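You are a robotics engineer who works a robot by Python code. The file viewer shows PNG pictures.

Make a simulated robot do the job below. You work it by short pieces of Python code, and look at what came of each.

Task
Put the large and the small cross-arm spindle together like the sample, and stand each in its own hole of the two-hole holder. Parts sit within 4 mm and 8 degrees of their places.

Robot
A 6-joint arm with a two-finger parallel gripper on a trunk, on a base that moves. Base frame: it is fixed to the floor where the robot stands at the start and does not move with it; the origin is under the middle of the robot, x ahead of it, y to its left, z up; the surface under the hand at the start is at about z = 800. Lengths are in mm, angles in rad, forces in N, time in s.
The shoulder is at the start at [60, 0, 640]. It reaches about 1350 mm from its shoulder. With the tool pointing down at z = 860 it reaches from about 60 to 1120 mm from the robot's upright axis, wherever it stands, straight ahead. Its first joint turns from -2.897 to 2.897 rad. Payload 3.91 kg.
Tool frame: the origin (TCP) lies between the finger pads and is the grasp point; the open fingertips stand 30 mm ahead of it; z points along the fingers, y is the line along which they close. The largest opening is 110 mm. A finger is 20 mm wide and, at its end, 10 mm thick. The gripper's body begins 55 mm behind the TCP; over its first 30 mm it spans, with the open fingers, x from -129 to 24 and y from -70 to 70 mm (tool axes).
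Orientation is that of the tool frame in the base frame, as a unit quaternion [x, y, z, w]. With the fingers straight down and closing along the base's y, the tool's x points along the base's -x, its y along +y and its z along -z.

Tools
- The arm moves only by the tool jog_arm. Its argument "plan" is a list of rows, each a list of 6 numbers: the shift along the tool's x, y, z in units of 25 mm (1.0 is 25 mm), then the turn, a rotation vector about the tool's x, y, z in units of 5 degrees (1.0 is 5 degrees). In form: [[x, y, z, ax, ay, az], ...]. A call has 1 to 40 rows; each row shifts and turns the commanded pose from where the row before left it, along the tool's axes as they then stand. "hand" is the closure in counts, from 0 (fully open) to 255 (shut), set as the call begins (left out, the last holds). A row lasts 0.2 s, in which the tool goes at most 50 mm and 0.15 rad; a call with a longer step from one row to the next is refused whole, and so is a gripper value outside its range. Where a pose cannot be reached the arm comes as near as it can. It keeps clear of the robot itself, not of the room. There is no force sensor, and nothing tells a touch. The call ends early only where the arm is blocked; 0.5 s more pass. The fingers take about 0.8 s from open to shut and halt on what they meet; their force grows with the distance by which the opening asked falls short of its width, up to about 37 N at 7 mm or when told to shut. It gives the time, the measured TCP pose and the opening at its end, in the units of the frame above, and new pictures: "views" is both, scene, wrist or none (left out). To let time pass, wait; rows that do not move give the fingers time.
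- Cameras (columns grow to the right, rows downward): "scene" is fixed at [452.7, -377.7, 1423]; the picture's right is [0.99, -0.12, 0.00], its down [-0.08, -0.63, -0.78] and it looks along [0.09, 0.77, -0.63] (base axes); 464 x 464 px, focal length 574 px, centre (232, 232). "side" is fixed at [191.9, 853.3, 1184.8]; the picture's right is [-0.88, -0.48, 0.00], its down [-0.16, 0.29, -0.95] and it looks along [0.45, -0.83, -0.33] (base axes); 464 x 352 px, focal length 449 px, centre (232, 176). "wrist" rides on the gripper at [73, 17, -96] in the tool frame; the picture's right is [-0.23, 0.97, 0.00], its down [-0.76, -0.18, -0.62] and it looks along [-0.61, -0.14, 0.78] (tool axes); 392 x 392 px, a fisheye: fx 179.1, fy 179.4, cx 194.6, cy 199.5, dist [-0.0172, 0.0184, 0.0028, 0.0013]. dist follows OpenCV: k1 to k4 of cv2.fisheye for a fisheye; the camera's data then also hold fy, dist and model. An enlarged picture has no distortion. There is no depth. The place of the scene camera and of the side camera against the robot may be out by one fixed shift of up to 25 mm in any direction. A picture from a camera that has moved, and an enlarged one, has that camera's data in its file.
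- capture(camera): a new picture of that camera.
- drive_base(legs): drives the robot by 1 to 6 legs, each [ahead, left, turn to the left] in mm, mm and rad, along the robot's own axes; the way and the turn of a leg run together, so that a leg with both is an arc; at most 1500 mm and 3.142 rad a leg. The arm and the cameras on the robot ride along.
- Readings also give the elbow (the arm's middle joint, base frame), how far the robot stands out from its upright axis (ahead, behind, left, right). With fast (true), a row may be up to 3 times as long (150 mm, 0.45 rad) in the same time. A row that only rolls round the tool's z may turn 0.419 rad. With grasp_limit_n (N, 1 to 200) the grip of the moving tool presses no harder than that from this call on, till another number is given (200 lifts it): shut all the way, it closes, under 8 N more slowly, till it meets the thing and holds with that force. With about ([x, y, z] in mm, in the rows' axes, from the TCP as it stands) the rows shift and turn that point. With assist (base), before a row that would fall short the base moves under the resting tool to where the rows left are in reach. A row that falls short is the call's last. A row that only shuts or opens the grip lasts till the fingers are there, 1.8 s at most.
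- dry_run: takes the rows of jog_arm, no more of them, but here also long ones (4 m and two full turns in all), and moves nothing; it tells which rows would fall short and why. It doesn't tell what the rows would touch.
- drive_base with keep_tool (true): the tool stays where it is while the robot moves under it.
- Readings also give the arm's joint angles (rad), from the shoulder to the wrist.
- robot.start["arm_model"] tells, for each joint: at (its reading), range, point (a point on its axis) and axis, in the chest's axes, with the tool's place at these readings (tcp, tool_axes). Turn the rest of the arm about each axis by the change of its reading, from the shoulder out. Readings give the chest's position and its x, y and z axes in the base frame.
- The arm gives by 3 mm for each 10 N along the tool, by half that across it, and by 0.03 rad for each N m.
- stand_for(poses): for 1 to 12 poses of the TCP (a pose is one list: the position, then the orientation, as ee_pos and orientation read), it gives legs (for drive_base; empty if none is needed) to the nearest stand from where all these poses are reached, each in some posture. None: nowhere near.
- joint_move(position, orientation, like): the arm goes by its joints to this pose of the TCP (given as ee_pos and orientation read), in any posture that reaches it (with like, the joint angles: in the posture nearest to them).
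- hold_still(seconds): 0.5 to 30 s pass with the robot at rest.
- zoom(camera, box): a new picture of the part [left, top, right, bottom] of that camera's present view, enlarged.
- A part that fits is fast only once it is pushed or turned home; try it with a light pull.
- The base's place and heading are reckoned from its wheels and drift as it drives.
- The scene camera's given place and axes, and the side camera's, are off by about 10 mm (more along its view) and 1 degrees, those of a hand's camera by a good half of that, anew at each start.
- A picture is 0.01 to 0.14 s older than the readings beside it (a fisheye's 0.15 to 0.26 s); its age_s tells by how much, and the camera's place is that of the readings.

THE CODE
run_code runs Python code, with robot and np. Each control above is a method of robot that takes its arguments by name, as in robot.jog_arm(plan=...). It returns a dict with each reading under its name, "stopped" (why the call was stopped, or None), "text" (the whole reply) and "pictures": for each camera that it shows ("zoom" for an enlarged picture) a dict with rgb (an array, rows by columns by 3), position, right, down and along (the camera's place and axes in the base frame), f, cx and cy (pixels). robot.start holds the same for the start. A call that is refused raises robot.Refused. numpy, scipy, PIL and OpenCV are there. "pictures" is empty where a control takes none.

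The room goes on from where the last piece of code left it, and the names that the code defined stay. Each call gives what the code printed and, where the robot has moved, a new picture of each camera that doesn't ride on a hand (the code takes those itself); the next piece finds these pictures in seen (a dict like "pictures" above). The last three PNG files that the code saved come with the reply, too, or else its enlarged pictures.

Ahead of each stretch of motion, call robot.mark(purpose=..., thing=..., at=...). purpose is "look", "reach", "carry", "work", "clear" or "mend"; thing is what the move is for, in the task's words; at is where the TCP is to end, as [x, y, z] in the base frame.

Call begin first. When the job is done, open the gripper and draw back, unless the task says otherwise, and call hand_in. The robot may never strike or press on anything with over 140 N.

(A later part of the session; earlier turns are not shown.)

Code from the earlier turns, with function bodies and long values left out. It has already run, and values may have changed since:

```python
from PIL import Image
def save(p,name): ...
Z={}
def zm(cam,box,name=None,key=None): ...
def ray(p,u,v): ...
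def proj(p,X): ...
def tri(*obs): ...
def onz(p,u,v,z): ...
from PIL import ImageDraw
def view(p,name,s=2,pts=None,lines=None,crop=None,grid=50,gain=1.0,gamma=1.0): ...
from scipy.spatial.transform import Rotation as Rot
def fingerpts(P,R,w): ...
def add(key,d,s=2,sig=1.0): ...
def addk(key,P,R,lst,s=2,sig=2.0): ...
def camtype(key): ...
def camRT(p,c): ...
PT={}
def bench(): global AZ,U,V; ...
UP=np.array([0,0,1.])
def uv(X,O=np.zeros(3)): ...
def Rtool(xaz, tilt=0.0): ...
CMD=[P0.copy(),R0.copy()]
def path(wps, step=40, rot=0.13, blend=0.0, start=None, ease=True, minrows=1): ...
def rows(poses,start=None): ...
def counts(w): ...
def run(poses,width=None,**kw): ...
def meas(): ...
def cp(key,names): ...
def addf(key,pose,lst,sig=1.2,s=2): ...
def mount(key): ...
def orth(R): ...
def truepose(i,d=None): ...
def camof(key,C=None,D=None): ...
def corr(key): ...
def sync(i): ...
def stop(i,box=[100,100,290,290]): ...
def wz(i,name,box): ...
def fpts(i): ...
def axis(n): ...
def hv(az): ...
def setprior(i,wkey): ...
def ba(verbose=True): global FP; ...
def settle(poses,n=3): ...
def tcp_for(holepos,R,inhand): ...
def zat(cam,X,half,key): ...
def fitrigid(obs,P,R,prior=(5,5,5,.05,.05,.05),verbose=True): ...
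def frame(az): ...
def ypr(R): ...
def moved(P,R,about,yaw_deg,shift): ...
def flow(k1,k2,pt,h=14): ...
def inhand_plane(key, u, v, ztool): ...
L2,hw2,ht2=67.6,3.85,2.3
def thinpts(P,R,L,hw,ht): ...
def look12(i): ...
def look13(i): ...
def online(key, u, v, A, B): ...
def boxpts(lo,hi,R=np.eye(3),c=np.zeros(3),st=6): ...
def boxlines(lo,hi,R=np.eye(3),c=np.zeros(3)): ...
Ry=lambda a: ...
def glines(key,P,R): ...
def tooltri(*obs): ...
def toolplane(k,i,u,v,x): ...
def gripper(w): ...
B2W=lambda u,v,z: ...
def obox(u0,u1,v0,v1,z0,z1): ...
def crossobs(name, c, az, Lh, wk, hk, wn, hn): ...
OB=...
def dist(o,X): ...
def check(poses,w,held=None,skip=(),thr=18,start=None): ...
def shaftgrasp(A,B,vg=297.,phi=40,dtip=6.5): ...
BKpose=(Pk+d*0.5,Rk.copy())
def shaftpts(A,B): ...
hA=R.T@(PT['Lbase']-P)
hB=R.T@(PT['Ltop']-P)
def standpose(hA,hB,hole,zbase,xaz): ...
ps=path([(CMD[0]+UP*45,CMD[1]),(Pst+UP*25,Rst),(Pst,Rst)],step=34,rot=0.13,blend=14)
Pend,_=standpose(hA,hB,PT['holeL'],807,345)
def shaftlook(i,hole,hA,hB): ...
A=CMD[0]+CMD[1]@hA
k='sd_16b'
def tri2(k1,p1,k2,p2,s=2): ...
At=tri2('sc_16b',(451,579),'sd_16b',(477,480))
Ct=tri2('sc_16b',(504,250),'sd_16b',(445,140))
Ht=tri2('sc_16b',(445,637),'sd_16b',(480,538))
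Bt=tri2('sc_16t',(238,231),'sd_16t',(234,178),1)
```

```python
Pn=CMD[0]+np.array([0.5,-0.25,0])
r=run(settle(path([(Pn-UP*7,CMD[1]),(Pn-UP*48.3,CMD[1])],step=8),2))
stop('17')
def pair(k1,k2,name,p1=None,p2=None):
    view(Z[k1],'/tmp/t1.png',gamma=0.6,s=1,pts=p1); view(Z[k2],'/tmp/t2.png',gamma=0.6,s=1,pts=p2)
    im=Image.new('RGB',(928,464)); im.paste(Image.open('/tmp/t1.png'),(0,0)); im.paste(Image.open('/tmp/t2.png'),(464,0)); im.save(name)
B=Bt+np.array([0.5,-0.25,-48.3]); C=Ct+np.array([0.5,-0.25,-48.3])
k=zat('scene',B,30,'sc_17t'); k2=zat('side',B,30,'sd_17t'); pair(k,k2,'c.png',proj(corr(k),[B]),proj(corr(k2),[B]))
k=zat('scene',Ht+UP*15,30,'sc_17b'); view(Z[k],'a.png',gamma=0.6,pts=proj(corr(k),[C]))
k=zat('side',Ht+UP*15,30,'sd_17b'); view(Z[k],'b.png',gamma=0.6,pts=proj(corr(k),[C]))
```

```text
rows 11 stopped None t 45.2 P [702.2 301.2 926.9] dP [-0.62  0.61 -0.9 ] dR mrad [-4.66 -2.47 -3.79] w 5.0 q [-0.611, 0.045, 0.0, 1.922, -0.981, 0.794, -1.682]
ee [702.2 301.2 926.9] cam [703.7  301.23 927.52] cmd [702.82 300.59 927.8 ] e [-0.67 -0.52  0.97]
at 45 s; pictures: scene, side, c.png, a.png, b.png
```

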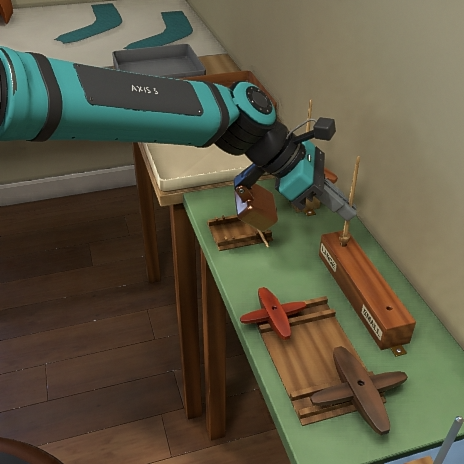

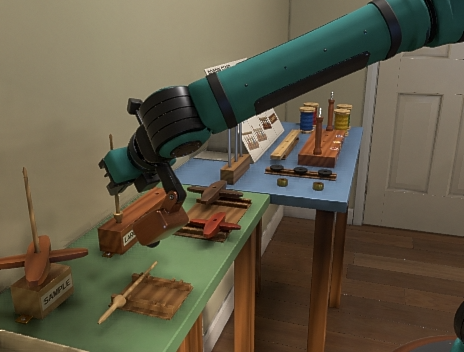

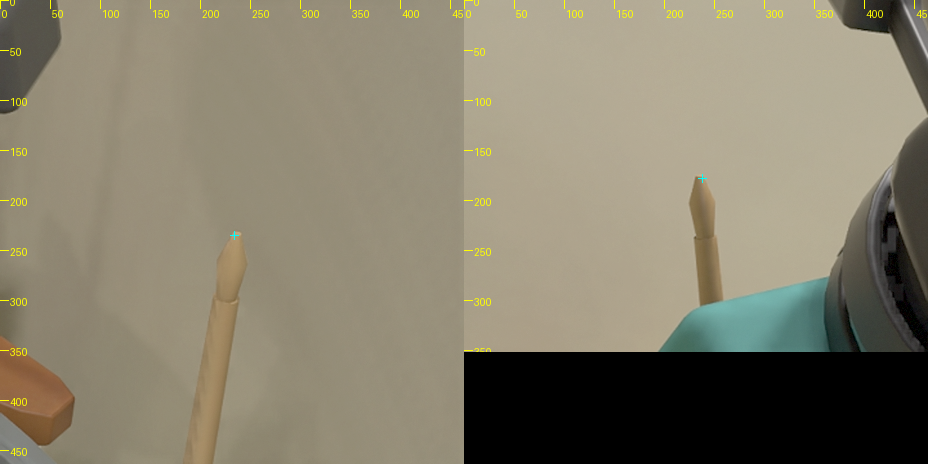

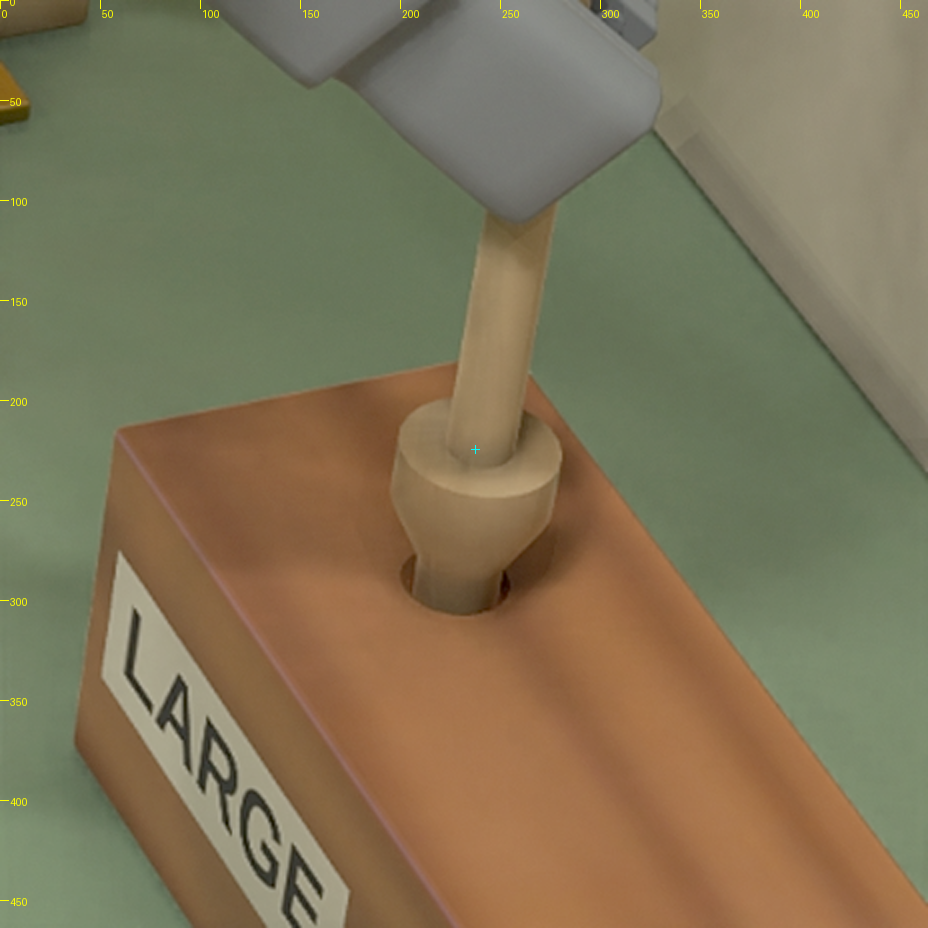

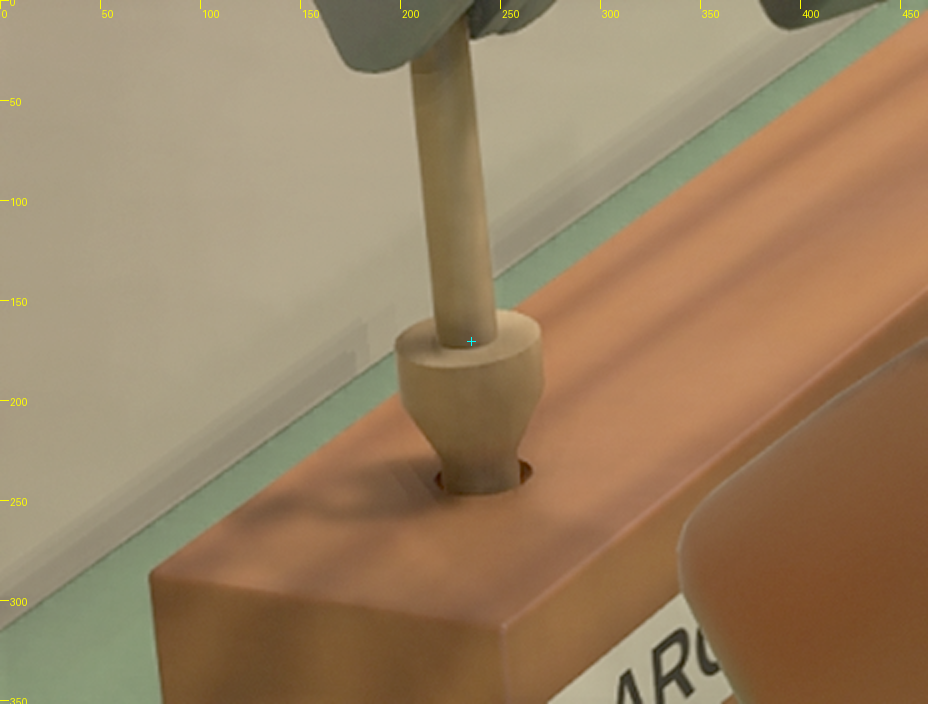

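```python
Bn=tri2('sc_17t',(237,234),'sd_17t',(235,178),1); print(Bn,PT['Mtip'])
CMD[0]=CMD[0]+(Bn-CMD[1]@hB-CMD[0])*np.array([0.5,0.5,1]); 
del OB['collarL']; OB['shaftL']=('cap',PT['holeL'],PT['holeL']+UP*166,4)
gS,RS,sS=shaftgrasp(PT['Sbase'],PT['Stop']); print(gS,sS)
back=CMD[0]-CMD[1][:,2]*40
# the hand sat 2.5 mm low and 1.1 mm far at this lean last time
ERRp=np.array([1.1,-0.3,-2.5])
pre=gS-RS[:,2]*35+UP*35
ps=path([(back,CMD[1]),(pre,RS),(gS-RS[:,2]*10+UP*6-ERRp,RS)],step=36,rot=0.14,blend=12)
check(ps,24,thr=30); print(len(ps),robot.dry_run(plan=rows(ps))['text'])
```

```text
[ 720.98  297.26 1012.22] [0.0, 0.0]
[ 720.98  297.26 1012.22] [ 694.7   490.4  1011.52]
[593.06 394.38 835.35] 97.6376046628805
   ('fingers', 'shaftL') 7.4 row 0 of 18
   ('fingers', 'shaftS') 8.6 row 17 of 18
   ('fingers', 'rackrail1') 15.8 row 17 of 18
   ('fingers', 'rackboard') 18.8 row 17 of 18
   ('fingers', 'table') 21.5 row 17 of 18
   ('brown', 'samplecross') 23.5 row 17 of 18
   ('fingers', 'rackrail2') 27.1 row 17 of 18
18 every row is in reach
at 45 s; pictures: scene, side
```

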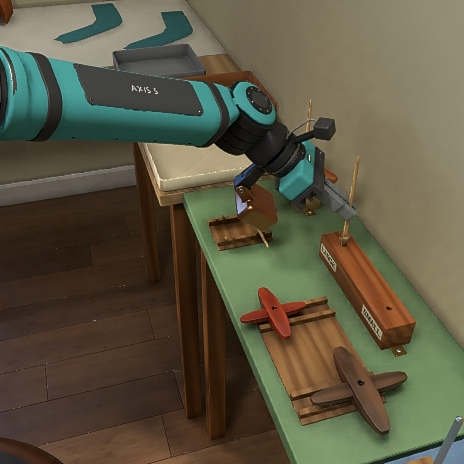

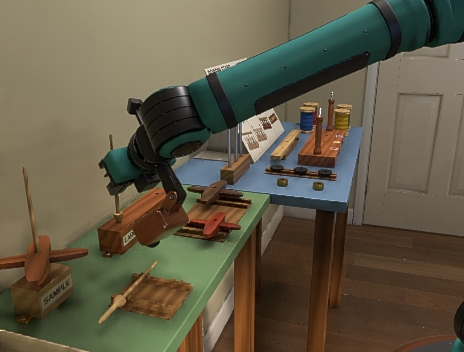

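```python
robot.mark(purpose='clear',thing='large shaft',at=[float(x) for x in back])
run([tuple(CMD)],width=24)
robot.mark(purpose='reach',thing='small shaft',at=[float(x) for x in gS])
ps=path([(back,CMD[1]),(pre,RS),(gS-RS[:,2]*10+UP*6,RS)],step=36,rot=0.14,blend=12)
r=run(settle(ps))
stop('18')
G=gS+RS[:,2]*23.5
k=wz('18','sh',[130,95,260,245]); view(Z[k],'a.png',gamma=0.7,pts=cp(k,['Stop','SR_mf','SR_pf','Sbase']))
k=zat('scene',G,39,'sc_g18'); view(Z[k],'b.png',gamma=0.6,pts=proj(corr(k),fpts('18')))
k=zat('side',G,52,'sd_g18'); view(Z[k],'c.png',gamma=0.6,pts=proj(corr(k),fpts('18')))
```

```text
rows 1 stopped None t 45.7 P [703.6 302.1 927.6] dP [ 0.41  0.84 -0.62] dR mrad [-5.39 -1.52 -1.76] w 23.9 q [-0.611, 0.047, 0.0, 1.922, -0.979, 0.794, -1.684]
rows 21 stopped None t 50.0 P [594.4 388.5 848.3] dP [ 0.18  0.44 -0.71] dR mrad [ 1.98 -0.24 -2.21] w 23.9 q [-0.435, 0.103, 0.0, 1.958, 0.806, 1.042, -1.73]
ee [594.4 388.5 848.3] cam [593.76 388.63 849.17] cmd [594.22 388.06 849.01] e [-1.26  1.68  1.7 ]
at 50 s; pictures: scene, side, a.png, b.png, c.png
```

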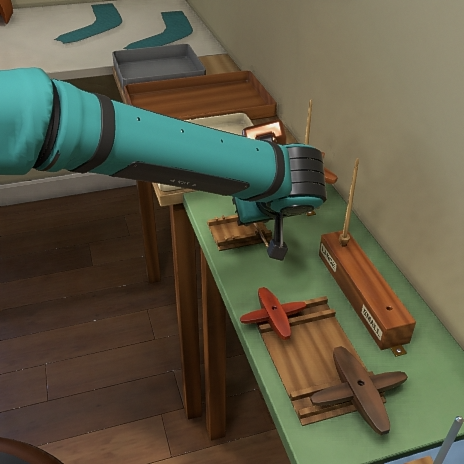

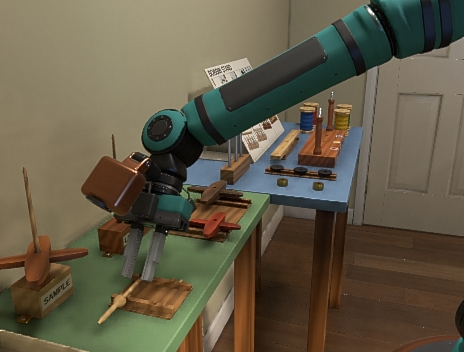

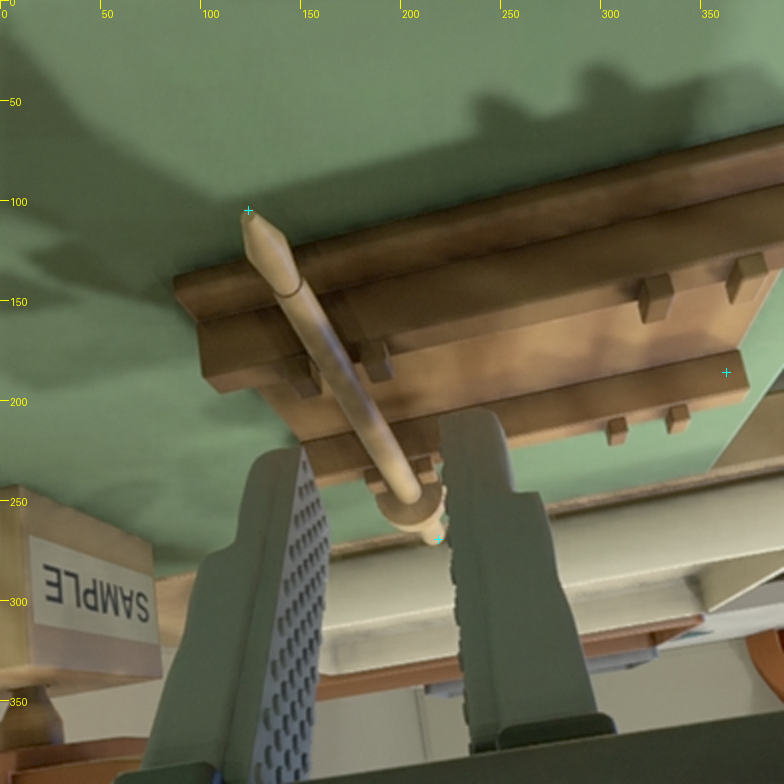

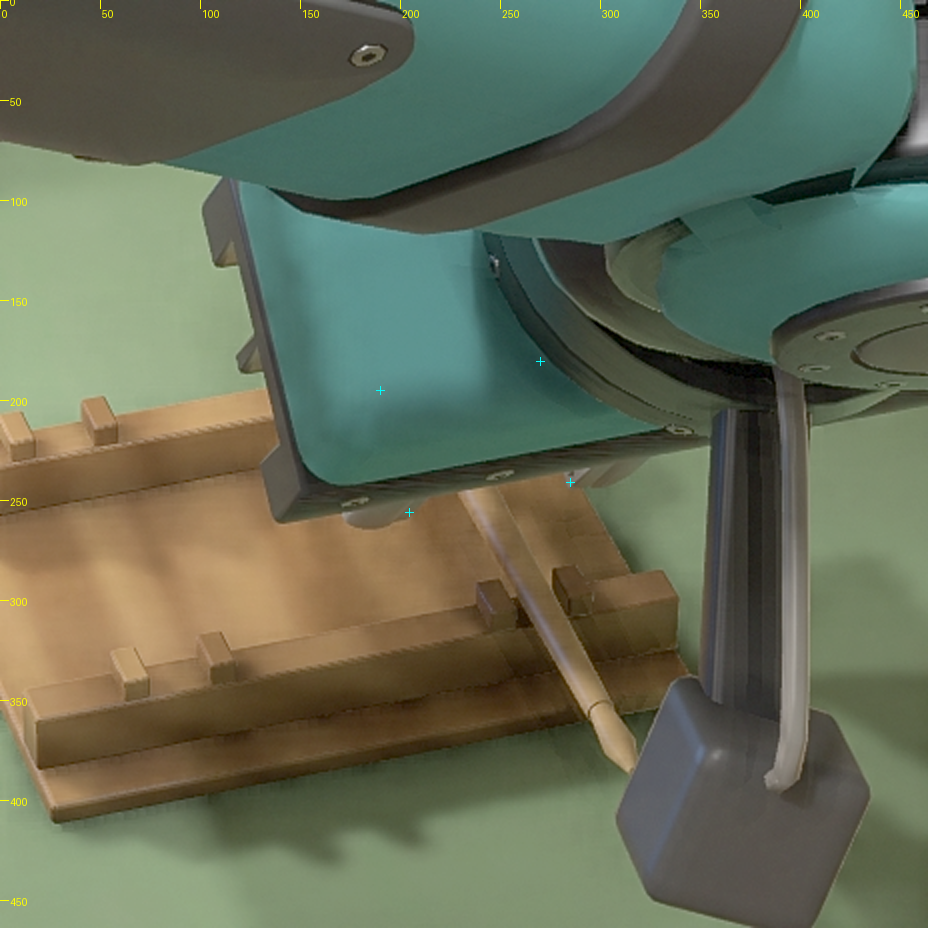

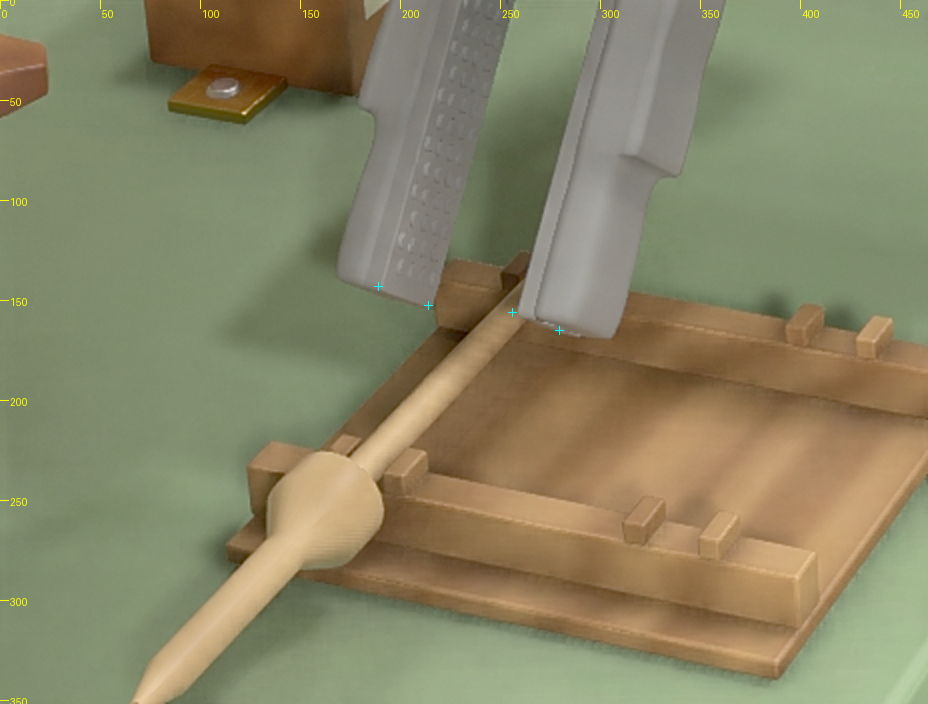

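```python
add('w18_sh',dict(Stop=(248,216),MTL=(158,644),MBL=(153,571),MBR=(30,535),MTR=(35,626)),sig=1.2)
addf('w18_sh','18',[((1,-1),(304,447)),((1,1),(439,417))],1.0)
addf('sd_g18','18',[((-1,-1),(382,293)),((1,-1),(433,309)),((-1,1),(519,317))],1.0)
addf('sc_g18','18',[((1,1),(407,515)),((1,-1),(566,486))],1.5)
sd=ba()
P,R=truepose('18'); print('pose18',P-CMD[0],1e3*Rot.from_matrix(R@CMD[1].T).as_rotvec())
```

```text
rms 0.6248230441114951 0.7568341691889102 FP [ 0.78  9.56 29.96] AZ 10.290117299494737
scene [ -1.78  -2.74 -31.73  12.63   4.43  -5.95] sd [1.43 1.13 1.26 1.16 1.68 1.33]
side [  6.93  -8.62 -14.08  -2.56   2.14   0.73] sd [1.14 0.91 1.28 0.93 1.31 1.7 ]
wrist [ 1.68 -3.96 -6.94 -5.7  -2.31  2.49] sd [0.24 0.35 0.37 1.87 1.5  1.28]
pose 0 [ 0.45  0.4   0.27 -1.45  0.25  1.19]
pose 1 [ 0.22  0.08 -0.06 -0.57 -0.65 -0.98]
pose 2 [-0.21  0.27  0.1  -0.03 -0.21  0.63]
pose 4 [ 0.2  -0.48  0.49  0.65  0.05 -0.47]
pose 2w [-0.27 -0.22 -0.83 -0.61  1.18  0.86]
pose 10 [-0.39  0.21  0.27  0.5  -0.19 -0.14]
pose 14 [ 0.83 -0.15 -1.47 -0.65  0.2   2.06]
pose 18 [-0.32 -0.18 -0.5  -0.19 -0.32 -0.47]
  big ('sc_hold', 'H_Sf', 302.0, 356.5) [ 0.29 -1.35]
  big ('w2_bk', 'H_Sf', 148.5, 353.0) [-0.26 -1.7 ]
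  big ('w4_rn', 'AR_mf', 370.0, 81.0) [0.09 2.  ]
  big ('sc_arms2', 'AR_mf', 34.0, 394.5) [0.53 2.56]
  big ('w1_f', '1', -1, -1) [0.33 2.87]
  big ('sc_g4', '4', 1, -1) [-3.72  0.65]
pose18 [-0.38  0.02 -0.61] [ 0.49 -0.02 -1.15]
at 50 s; pictures: none, as the robot has not moved
```

```python
sync('18')
gS,RS,sS=shaftgrasp(PT['Sbase'],PT['Stop'])
r=run(path([(gS,RS)],step=10),width=20)
r=run(settle([tuple(CMD)],2),width=0)
stop('19')
k=wz('19','sh',[110,70,260,245]); view(Z[k],'a.png',gamma=0.7,pts=cp(k,['Stop','SR_mf','SR_pf','Sbase']))
k=zat('side',PT['Sbase']-V*55,62,'sd_g19'); view(Z[k],'b.png',gamma=0.6,pts=list(proj(corr(k),fpts('19')))+cp(k,['Sbase']))
P,R=CMD
hA=R.T@(PT['Sbase']-P); hB=R.T@(PT['Stop']-P); hA[1]=hB[1]=0; print(hA,hB)
Pst,Rst=standpose(hA,hB,PT['holeS'],PT['holeS'][2]+10,345)
Rmid=CMD[1]@Rot.from_rotvec(Rot.from_matrix(CMD[1].T@Rst).as_rotvec()*0.62).as_matrix()
ps=path([(CMD[0]+UP*45,CMD[1]),(B2W(650,120,965),Rmid),(Pst+UP*25,Rst),(Pst,Rst)],step=36,rot=0.13,blend=16)
held=shaftpts(hA,hB)
check(ps,5,held,skip=('shaftS','collarS'),thr=45)
Pend,_=standpose(hA,hB,PT['holeS'],807,345)
print('at the end'); check([(Pend,Rst)],24,None,skip=('shaftS','collarS'),thr=45,start=(Pst,Rst))
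print(len(ps),robot.dry_run(plan=rows(ps+[(Pend,Rst)]))['text'])
for P,R in ps: print(uv(P),uv(P+R@hA),uv(P+R@hB))
```

```text
rows 4 stopped None t 51.2 P [593.6 394.1 833.9] dP [ 0.46 -0.09 -1.64] dR mrad [0.38 2.65 2.74] w 20.3 q [-0.443, 0.117, 0.0, 1.967, 0.815, 1.021, -1.74]
rows 3 stopped None t 52.1 P [593.3 394.1 834.4] dP [ 0.16 -0.09 -1.14] dR mrad [0.3  3.61 0.1 ] w 4.4 q [-0.443, 0.117, 0.0, 1.967, 0.815, 1.023, -1.738]
ee [593.3 394.1 834.4] cam [593.85 394.45 836.77] cmd [593.14 394.19 835.54] e [-2.18 -0.26  1.53]
[-75.06   0.    86.19] [ 55.35   0.   -22.72]
   ('held', 'rackrail1') 2.0 row 0 of 18
   ('held', 'rackrail2') 2.2 row 0 of 18
   ('fingers', 'rackboard') 8.8 row 0 of 18
   ('held', 'holder') 10.5 row 17 of 18
   ('held', 'rackboard') 11.3 row 0 of 18
   ('fingers', 'table') 11.5 row 0 of 18
   ('fingers', 'rackrail1') 13.8 row 0 of 18
   ('held', 'table') 14.0 row 0 of 18
   ('brown', 'samplecross') 14.0 row 0 of 18
   ('fingers', 'rackrail2') 16.5 row 0 of 18
   ('cube', 'red_thick') 36.4 row 0 of 18
   ('housing', 'samplecross') 40.2 row 0 of 18
   ('held', 'samplecross') 40.9 row 1 of 18
   ('wrist', 'shaftL') 40.9 row 0 of 18
   ('housing', 'holder') 42.7 row 0 of 18
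   ('housing', 'shaftL') 44.6 row 4 of 18
at the end
   ('brown', 'red_thick') 15.5 row 0 of 1
   ('brown', 'red_thin') 18.4 row 0 of 1
   ('brown', 'rails1') 32.3 row 0 of 1
   ('brown', 'armboard') 42.5 row 0 of 1
18 every row is in reach
[654.01 281.89 847.44] [653.9  394.79 829.67] [654.07 224.89 829.27]
[654.   281.45 871.22] [653.75 394.3  853.18] [654.17 224.4  853.18]
[653.6  265.26 889.21] [648.52 376.   861.4 ] [657.75 207.   876.26]
[653.15 247.19 898.64] [643.48 354.28 859.9 ] [661.47 188.35 891.7 ]
[652.7  229.12 908.07] [639.37 331.26 858.57] [664.82 170.53 907.4 ]
[652.26 211.04 917.5 ] [636.24 307.03 857.57] [667.74 153.54 923.26]
[651.81 192.97 926.93] [634.13 281.69 857.09] [670.18 137.36 939.16]
[651.36 174.89 936.36] [633.09 255.37 857.29] [672.09 121.96 955.  ]
[650.91 156.82 945.79] [633.11 228.19 858.31] [673.43 107.29 970.68]
[650.46 138.75 955.22] [634.18 200.3  860.31] [674.17  93.31 986.08]
[651.72 120.66 964.24] [637.99 171.88 863.  ] [ 675.98   79.92 1000.72]
[666.64 102.53 970.02] [656.46 143.03 863.63] [ 690.84   67.01 1011.64]
[683.92  84.38 975.23] [678.22 113.98 864.98] [ 707.43   54.54 1021.45]
[701.2   66.24 980.44] [700.83  84.93 867.69] [ 723.4    42.42 1030.63]
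[718.48  48.09 985.65] [724.22  56.04 871.78] [ 738.77   30.55 1039.13]
[735.76  29.94 990.86] [748.27  27.51 877.29] [ 753.58   18.83 1046.88]
[744.8   20.45 980.51] [761.08  12.78 867.64] [ 761.12   12.72 1037.55]
[744.86  20.38 968.61] [761.17  12.67 855.75] [ 761.17   12.67 1025.66]
at 52 s; pictures: scene, side, a.png, b.png
```

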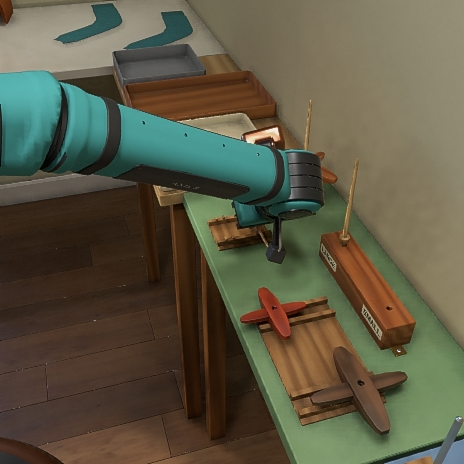

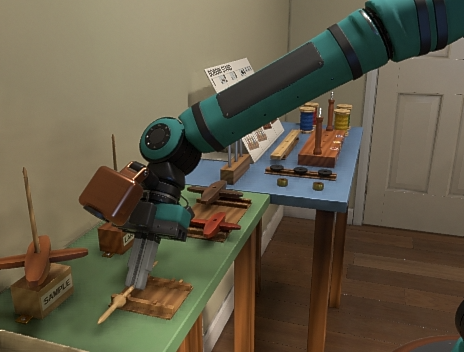

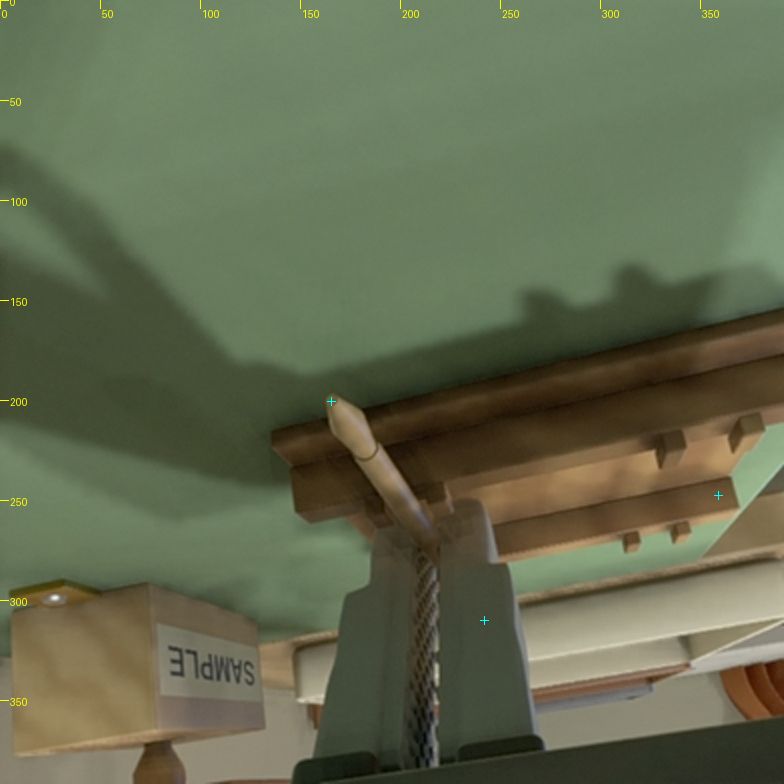

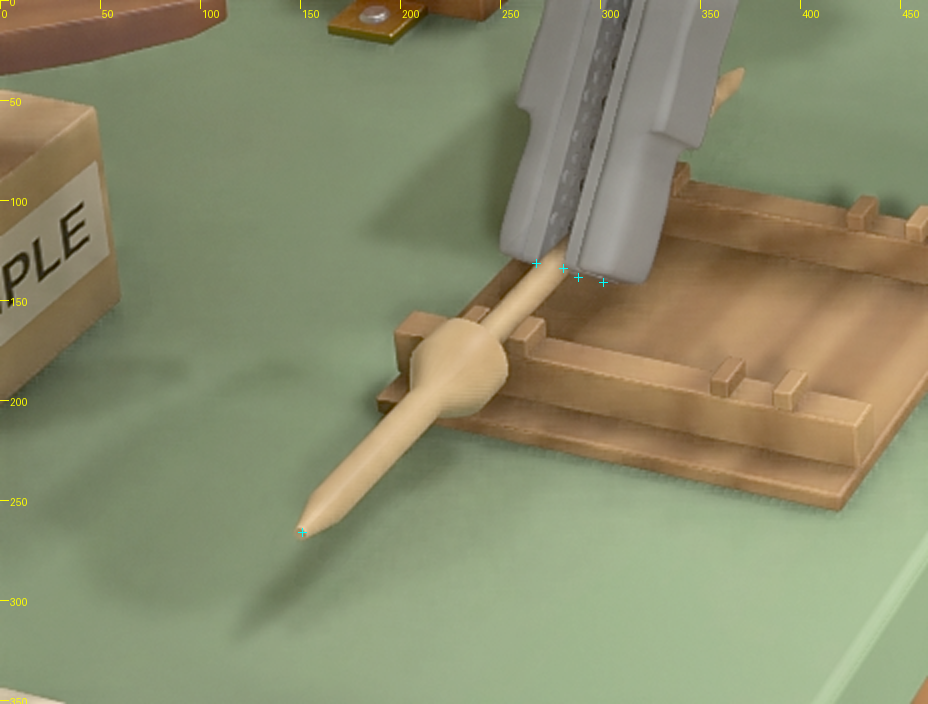

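```python
robot.mark(purpose='carry',thing='small shaft',at=[float(x) for x in Pend])
r=run(settle(ps))
stop('20')
def shaftlook(i,hole,hA,hB):
    A=CMD[0]+CMD[1]@hA; B=CMD[0]+CMD[1]@hB
    k=zat('scene',hole+UP*30,39,'sc_%sb'%i); view(Z[k],'a.png',gamma=0.6,pts=proj(corr(k),[A,hole]))
    k=zat('side',hole+UP*30,39,'sd_%sb'%i); view(Z[k],'b.png',gamma=0.6,pts=proj(corr(k),[A,hole]))
    k=zat('scene',B,30,'sc_%st'%i); k2=zat('side',B,30,'sd_%st'%i); pair(k,k2,'c.png',proj(corr(k),[B]),proj(corr(k2),[B]))
shaftlook('20',PT['holeS'],hA,hB)
```

```text
rows 21 stopped None t 56.4 P [727.7 152.5 967.6] dP [-1.54 -0.61 -1.01] dR mrad [-3.96  2.4  -3.78] w 4.3 q [-0.36, -0.051, 0.0, 1.948, -0.838, 0.653, -1.99]
ee [727.7 152.5 967.6] cam [730.49 152.47 968.37] cmd [729.24 153.11 968.61] e [-1.17 -3.19  1.95]
at 56 s; pictures: scene, side, t1.png, t2.png, c.png
```

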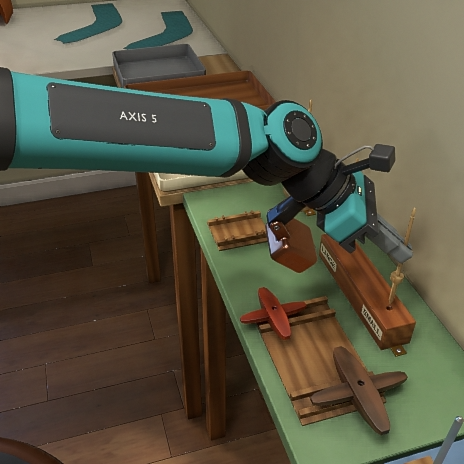

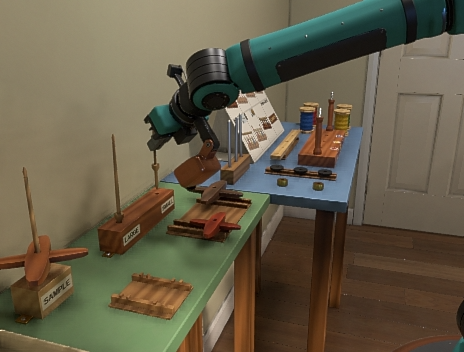

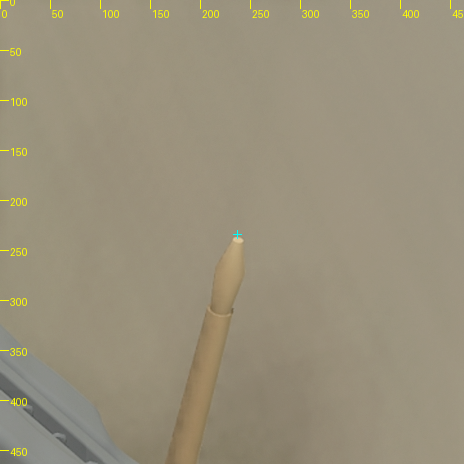

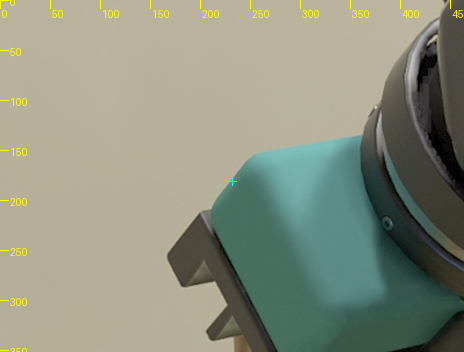

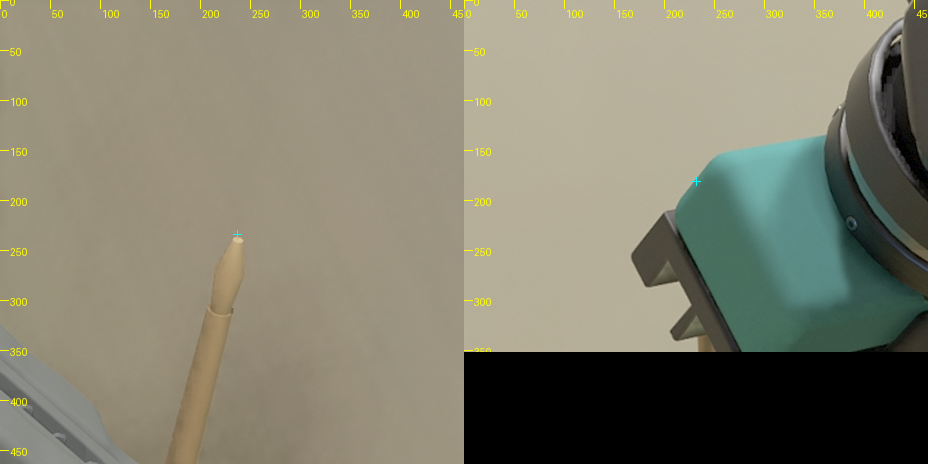

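```python
def pair(k1,k2,name,p1=None,p2=None):
    ims=[]
    for k,pp in((k1,p1),(k2,p2)):
        a=((Z[k]['rgb']/255.)**0.6*255).astype(np.uint8); im=Image.fromarray(a); dr=ImageDraw.Draw(im)
        for u,v in (pp if pp is not None else []): dr.line([(u-4,v),(u+4,v)],fill=(0,255,255)); dr.line([(u,v-4),(u,v+4)],fill=(0,255,255))
        ims.append(im)
    im=Image.new('RGB',(928,464)); im.paste(ims[0],(0,0)); im.paste(ims[1],(464,0)); im.save(name)
A=CMD[0]+CMD[1]@hA
k='sc_20b'; view(Z[k],'a.png',gamma=0.6,pts=proj(corr(k),[A,PT['holeS']]))
k='sd_20b'; view(Z[k],'b.png',gamma=0.6,pts=proj(corr(k),[A,PT['holeS']]))
```

```text
at 56 s; pictures: a.png, b.png
```

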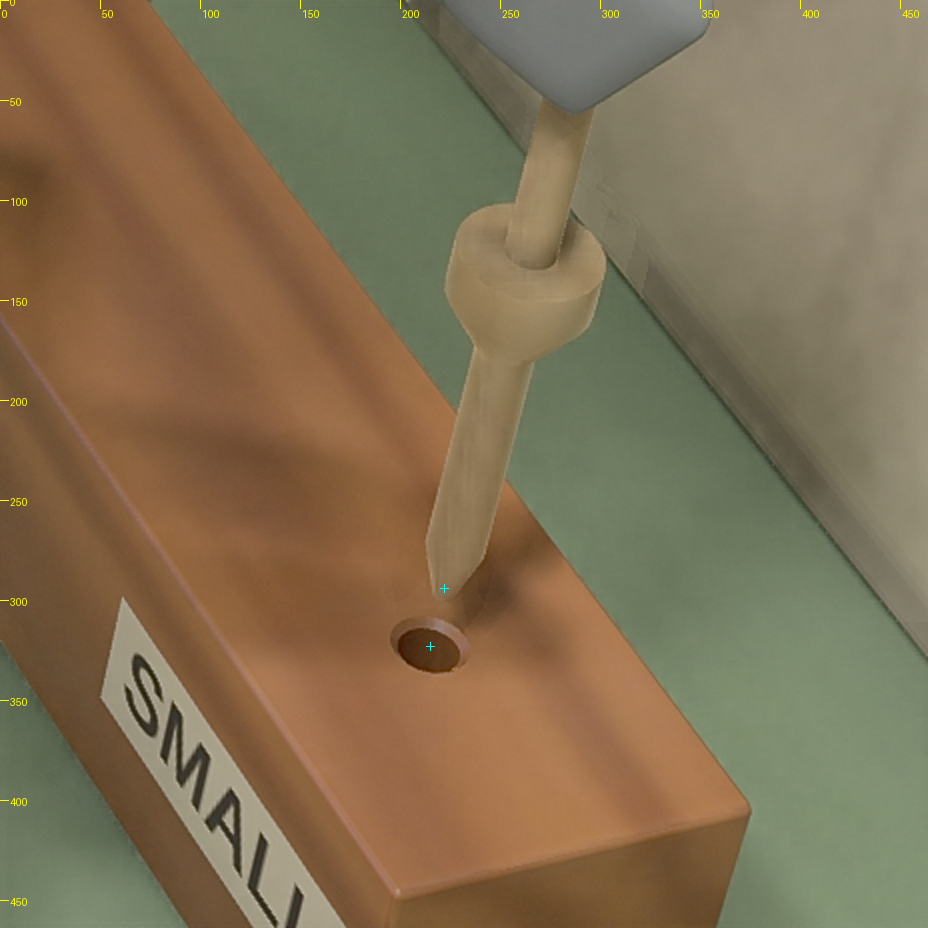

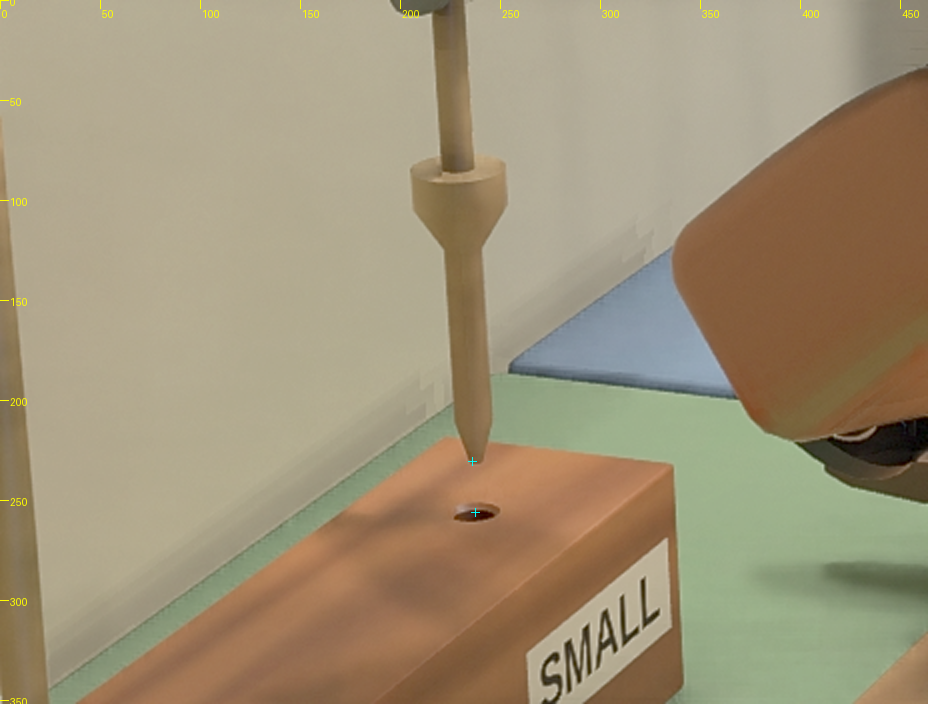

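```python
At=tri2('sc_20b',(442,594),'sd_20b',(475,462)); Ct=tri2('sc_20b',(531,253),'sd_20b',(458,169)); Ht=tri2('sc_20b',(430,645),'sd_20b',(477,512))
print('tip-hole',At-Ht,'collar-hole',Ct-Ht)
e=((At+Ct)/2-Ht)*np.array([1,1,0]); dz=At[2]-Ht[2]+38.6
print(e,dz)
if np.linalg.norm(e)<2:
    Pn=CMD[0]-e
    r=run(settle(path([(Pn-UP*7,CMD[1]),(Pn-UP*dz,CMD[1])],step=8),2))
    stop('21')
    C=Ct-e-UP*dz
    k=zat('scene',Ht+UP*15,30,'sc_21b'); view(Z[k],'a.png',gamma=0.6,pts=proj(corr(k),[C]))
    k=zat('side',Ht+UP*15,30,'sd_21b'); view(Z[k],'b.png',gamma=0.6,pts=proj(corr(k),[C]))
```

```text
[746.28 147.95 855.49] [0.1, 0.1]
   [746.45 147.76 911.28] [0.1, 0.1]
   [746.45 148.34 846.04] [0.1, 0.1]
tip-hole [-0.17 -0.39  9.46] collar-hole [ 0.   -0.58 65.25]
[-0.08 -0.49  0.  ] 48.05565448153934
rows 11 stopped None t 58.7 P [728.7 152.9 921.2] dP [-0.63 -0.69  0.64] dR mrad [-3.    2.27 -1.14] w 4.3 q [-0.36, -0.026, 0.0, 2.012, -0.932, 0.595, -1.871]
ee [728.7 152.9 921.2] cam [729.15 152.05 920.88] cmd [729.33 153.59 920.56] e [ 0.2   0.59 -0.59]
at 59 s; pictures: scene, side, a.png, b.png
```

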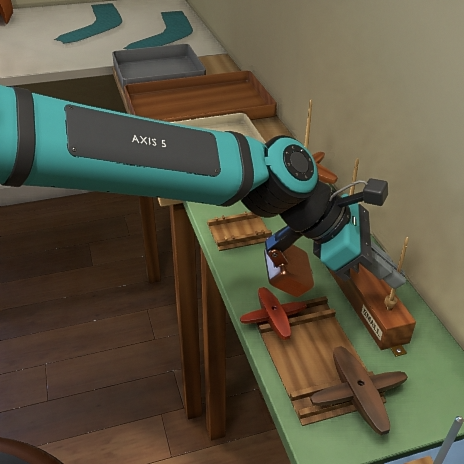

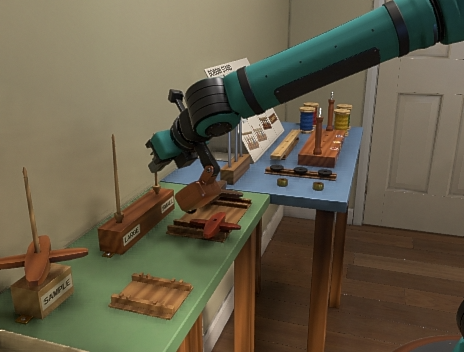

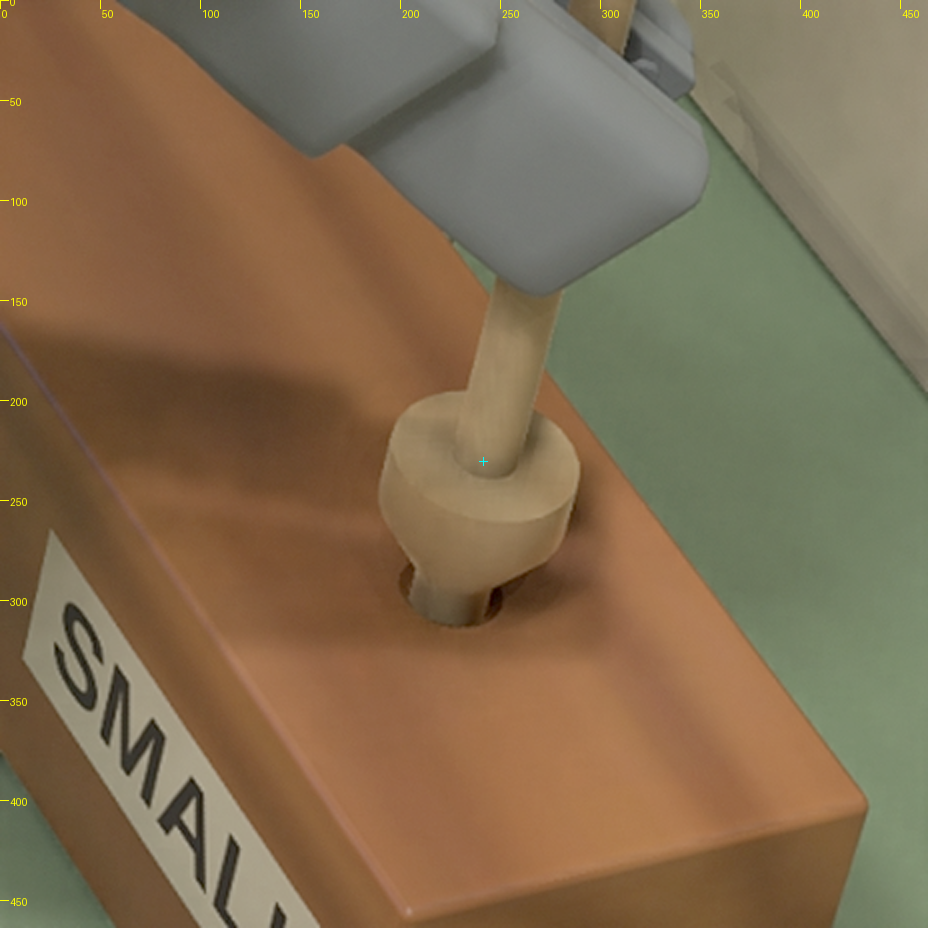

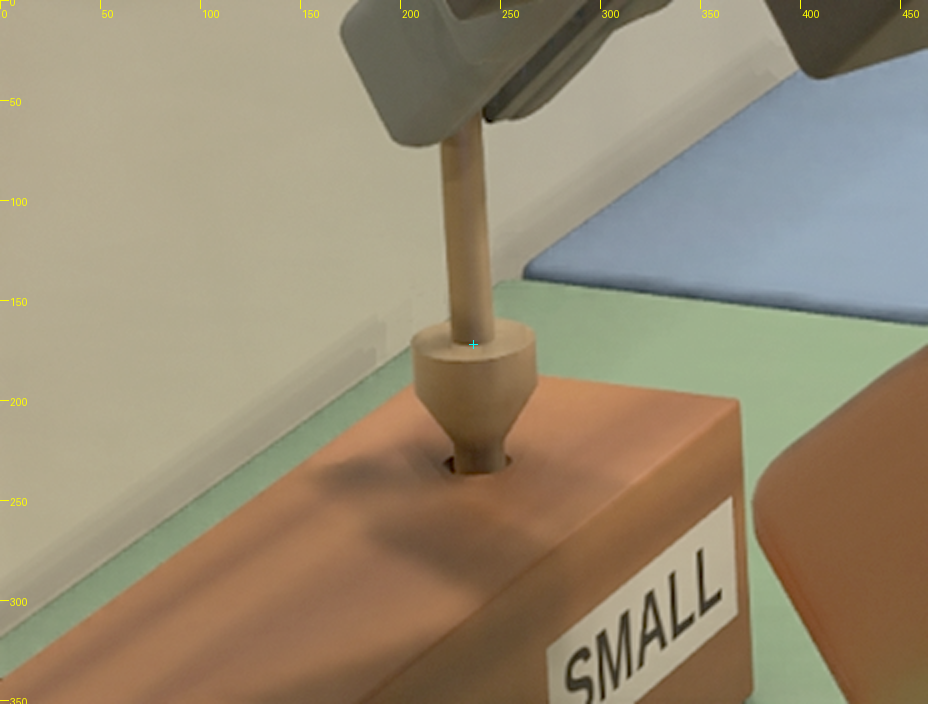

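```python
Cn=tri2('sc_21b',(486,456),'sd_21b',(474,340)); print(Cn)
Pk,Rk=BKpose
kp=[Pk+Rk@np.array(m) for m in [(0,0,11.1),(5.2,67.6,4.2),(-5.2,67.6,4.2),(5.2,-67.6,4.2),(-5.2,-67.6,4.2)]]+thinpts(Pk-UP*0.5,Rk,L2,hw2,ht2)
k=zat('scene',Pk,56,'sc_bx'); view(Z[k],'a.png',gamma=0.55,pts=proj(corr(k),kp))
k=zat('scene',Pk+UP*11,12,'sc_bxh'); view(Z[k],'b.png',gamma=0.45)
B=PT['holeL']+UP*166.3
k=zat('scene',B,30,'sc_Lt'); k2=zat('side',B,30,'sd_Lt'); pair(k,k2,'c.png',proj(corr(k),[B]),proj(corr(k2),[B]))
```

```text
[746.49 148.17 863.99] [0.1, 0.1]
[746.49 148.17 863.99]
at 59 s; pictures: a.png, b.png, c.png
```

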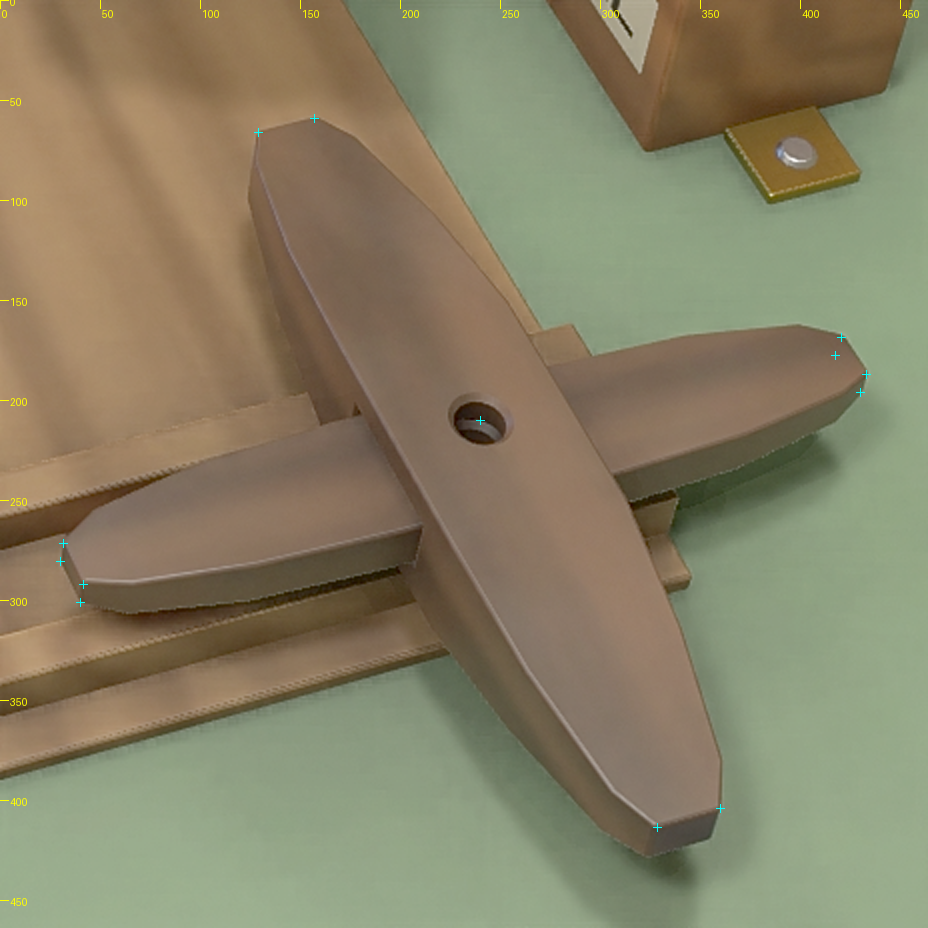

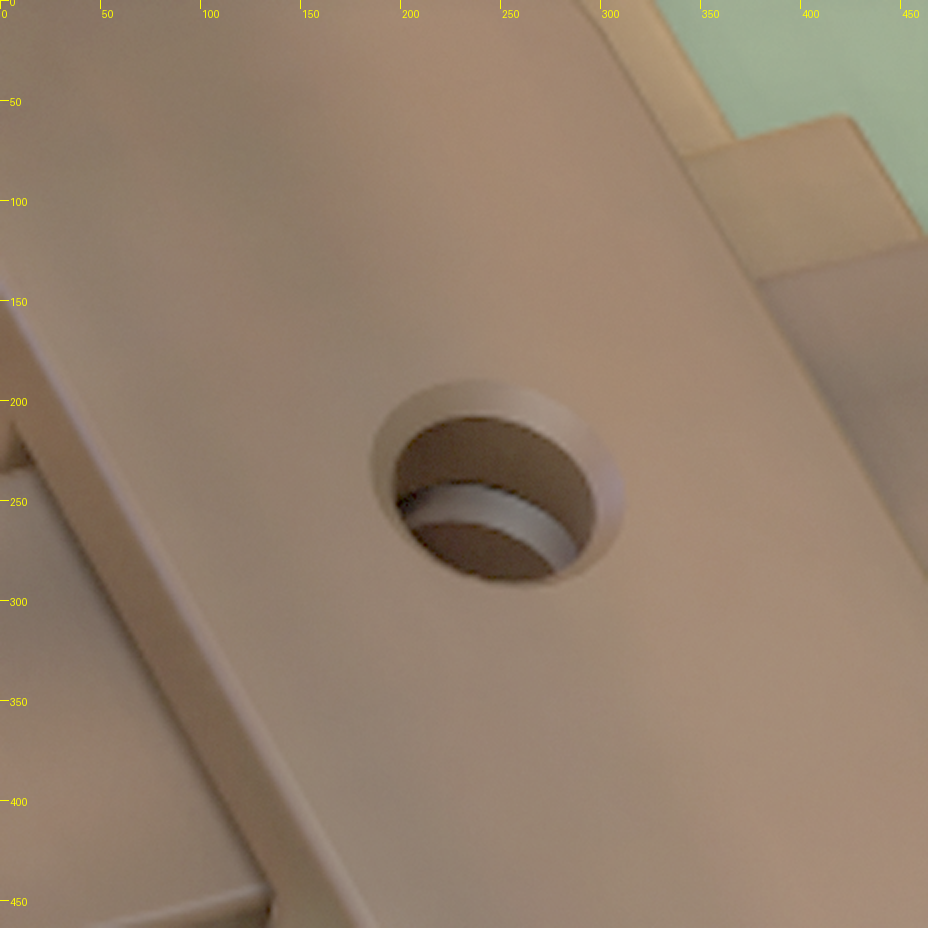

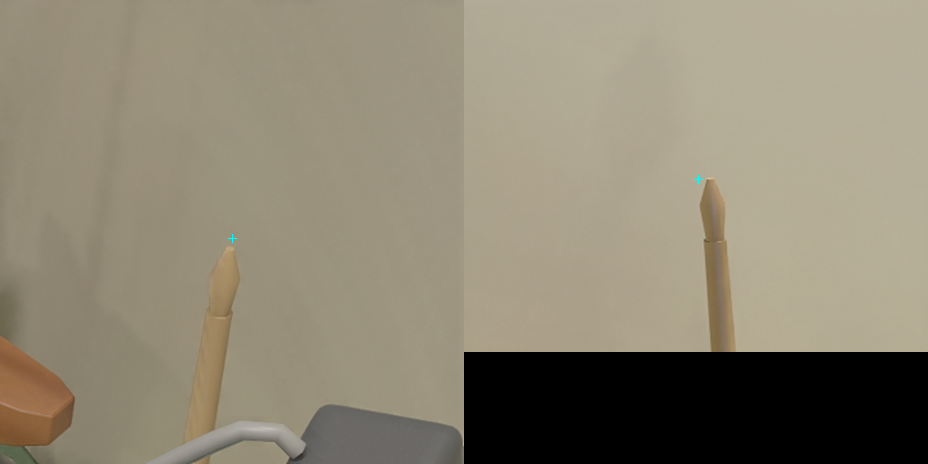

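```python
TipL=tri2('sc_Lt',(230,248),'sd_Lt',(246,179),1); print(TipL-PT['holeL'])
CMD[0]=CMD[0]+np.array([0,-0.1,0.2])
del OB['collarS']; OB['shaftS']=('cap',PT['holeS'],PT['holeS']+UP*132,3.5)
def crossgrasp(c,azthick,s,theta,dtip):
    # grip the +v end; azthick = azimuth of the +v end
    R=Rtool(azthick+180,theta); G=c+hv(azthick)*s; return G-R[:,2]*(30-dtip),R
Pk=BKpose[0]+UP*0.3; azB=ypr(BKpose[1])[0]+90
gB,RB=crossgrasp(Pk,azB,38,24,7.5); print(gB,uv(gB))
back=CMD[0]-CMD[1][:,2]*42
ps=path([(back,CMD[1]),(gB+UP*62,RB),(gB+UP*22,RB)],step=34,rot=0.14,blend=12)
check(ps+[(gB,RB)],46,thr=28); print(len(ps),robot.dry_run(plan=rows(ps+[(gB,RB)]))['text'])
for P,R in ps: print(uv(P))
hC=RB.T@(Pk-gB); hR=RB.T@frame(azB-90)
print(hC)
def crosspose(centre,leanaz,hC,hR):
    R=frame(leanaz-90)@hR.T; return centre-R@hC,R
Pe,Re=crosspose(PT['holeL']+UP*(18+11.1),165,hC,hR)
OBs=dict(OB); 
print('end'); check([(Pe,Re)],28,thr=40,start=(Pe+UP*100,Re),skip=('brown_thick','brown_thin'))
```

```text
[ 718.76  293.7  1011.62] [0.1, 0.1]
[ -1.04  -2.42 165.87]
[663.29  80.42 845.34] [666.98 -39.36 845.34]
   ('brown', 'red_thin') 3.7 row 13 of 14
   ('fingers', 'rails2') 7.1 row 13 of 14
   ('brown', 'red_thick') 7.5 row 13 of 14
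   ('fingers', 'brown_thick') 8.2 row 13 of 14
   ('brown', 'holder') 10.1 row 13 of 14
   ('fingers', 'armboard') 10.3 row 13 of 14
   ('fingers', 'table') 13.3 row 13 of 14
   ('fingers', 'shaftS') 13.5 row 4 of 14
   ('brown', 'rails1') 13.7 row 13 of 14
   ('fingers', 'brown_thin') 14.6 row 13 of 14
   ('housing', 'shaftS') 22.5 row 8 of 14
   ('brown', 'armboard') 23.9 row 13 of 14
   ('brown', 'table') 26.9 row 13 of 14
13 every row is in reach
[737.37  24.36 927.82]
[722.04  31.52 941.91]
[710.83  26.9  943.52]
[705.32  18.57 938.97]
[699.81  10.24 934.43]
[694.3    1.92 929.88]
[688.79  -6.41 925.33]
[683.28 -14.73 920.79]
[677.77 -23.06 916.24]
[672.26 -31.38 911.7 ]
[667.1  -39.18 900.38]
[666.98 -39.36 878.36]
[666.98 -39.36 867.34]
[34.71  0.   37.96]
end
   ('cube', 'shaftL') 6.6 row 0 of 1
   ('fingers', 'holder') 20.0 row 0 of 1
   ('camarm', 'shaftL') 21.6 row 0 of 1
   ('fingers', 'shaftL') 25.3 row 0 of 1
at 59 s; pictures: scene, side
```

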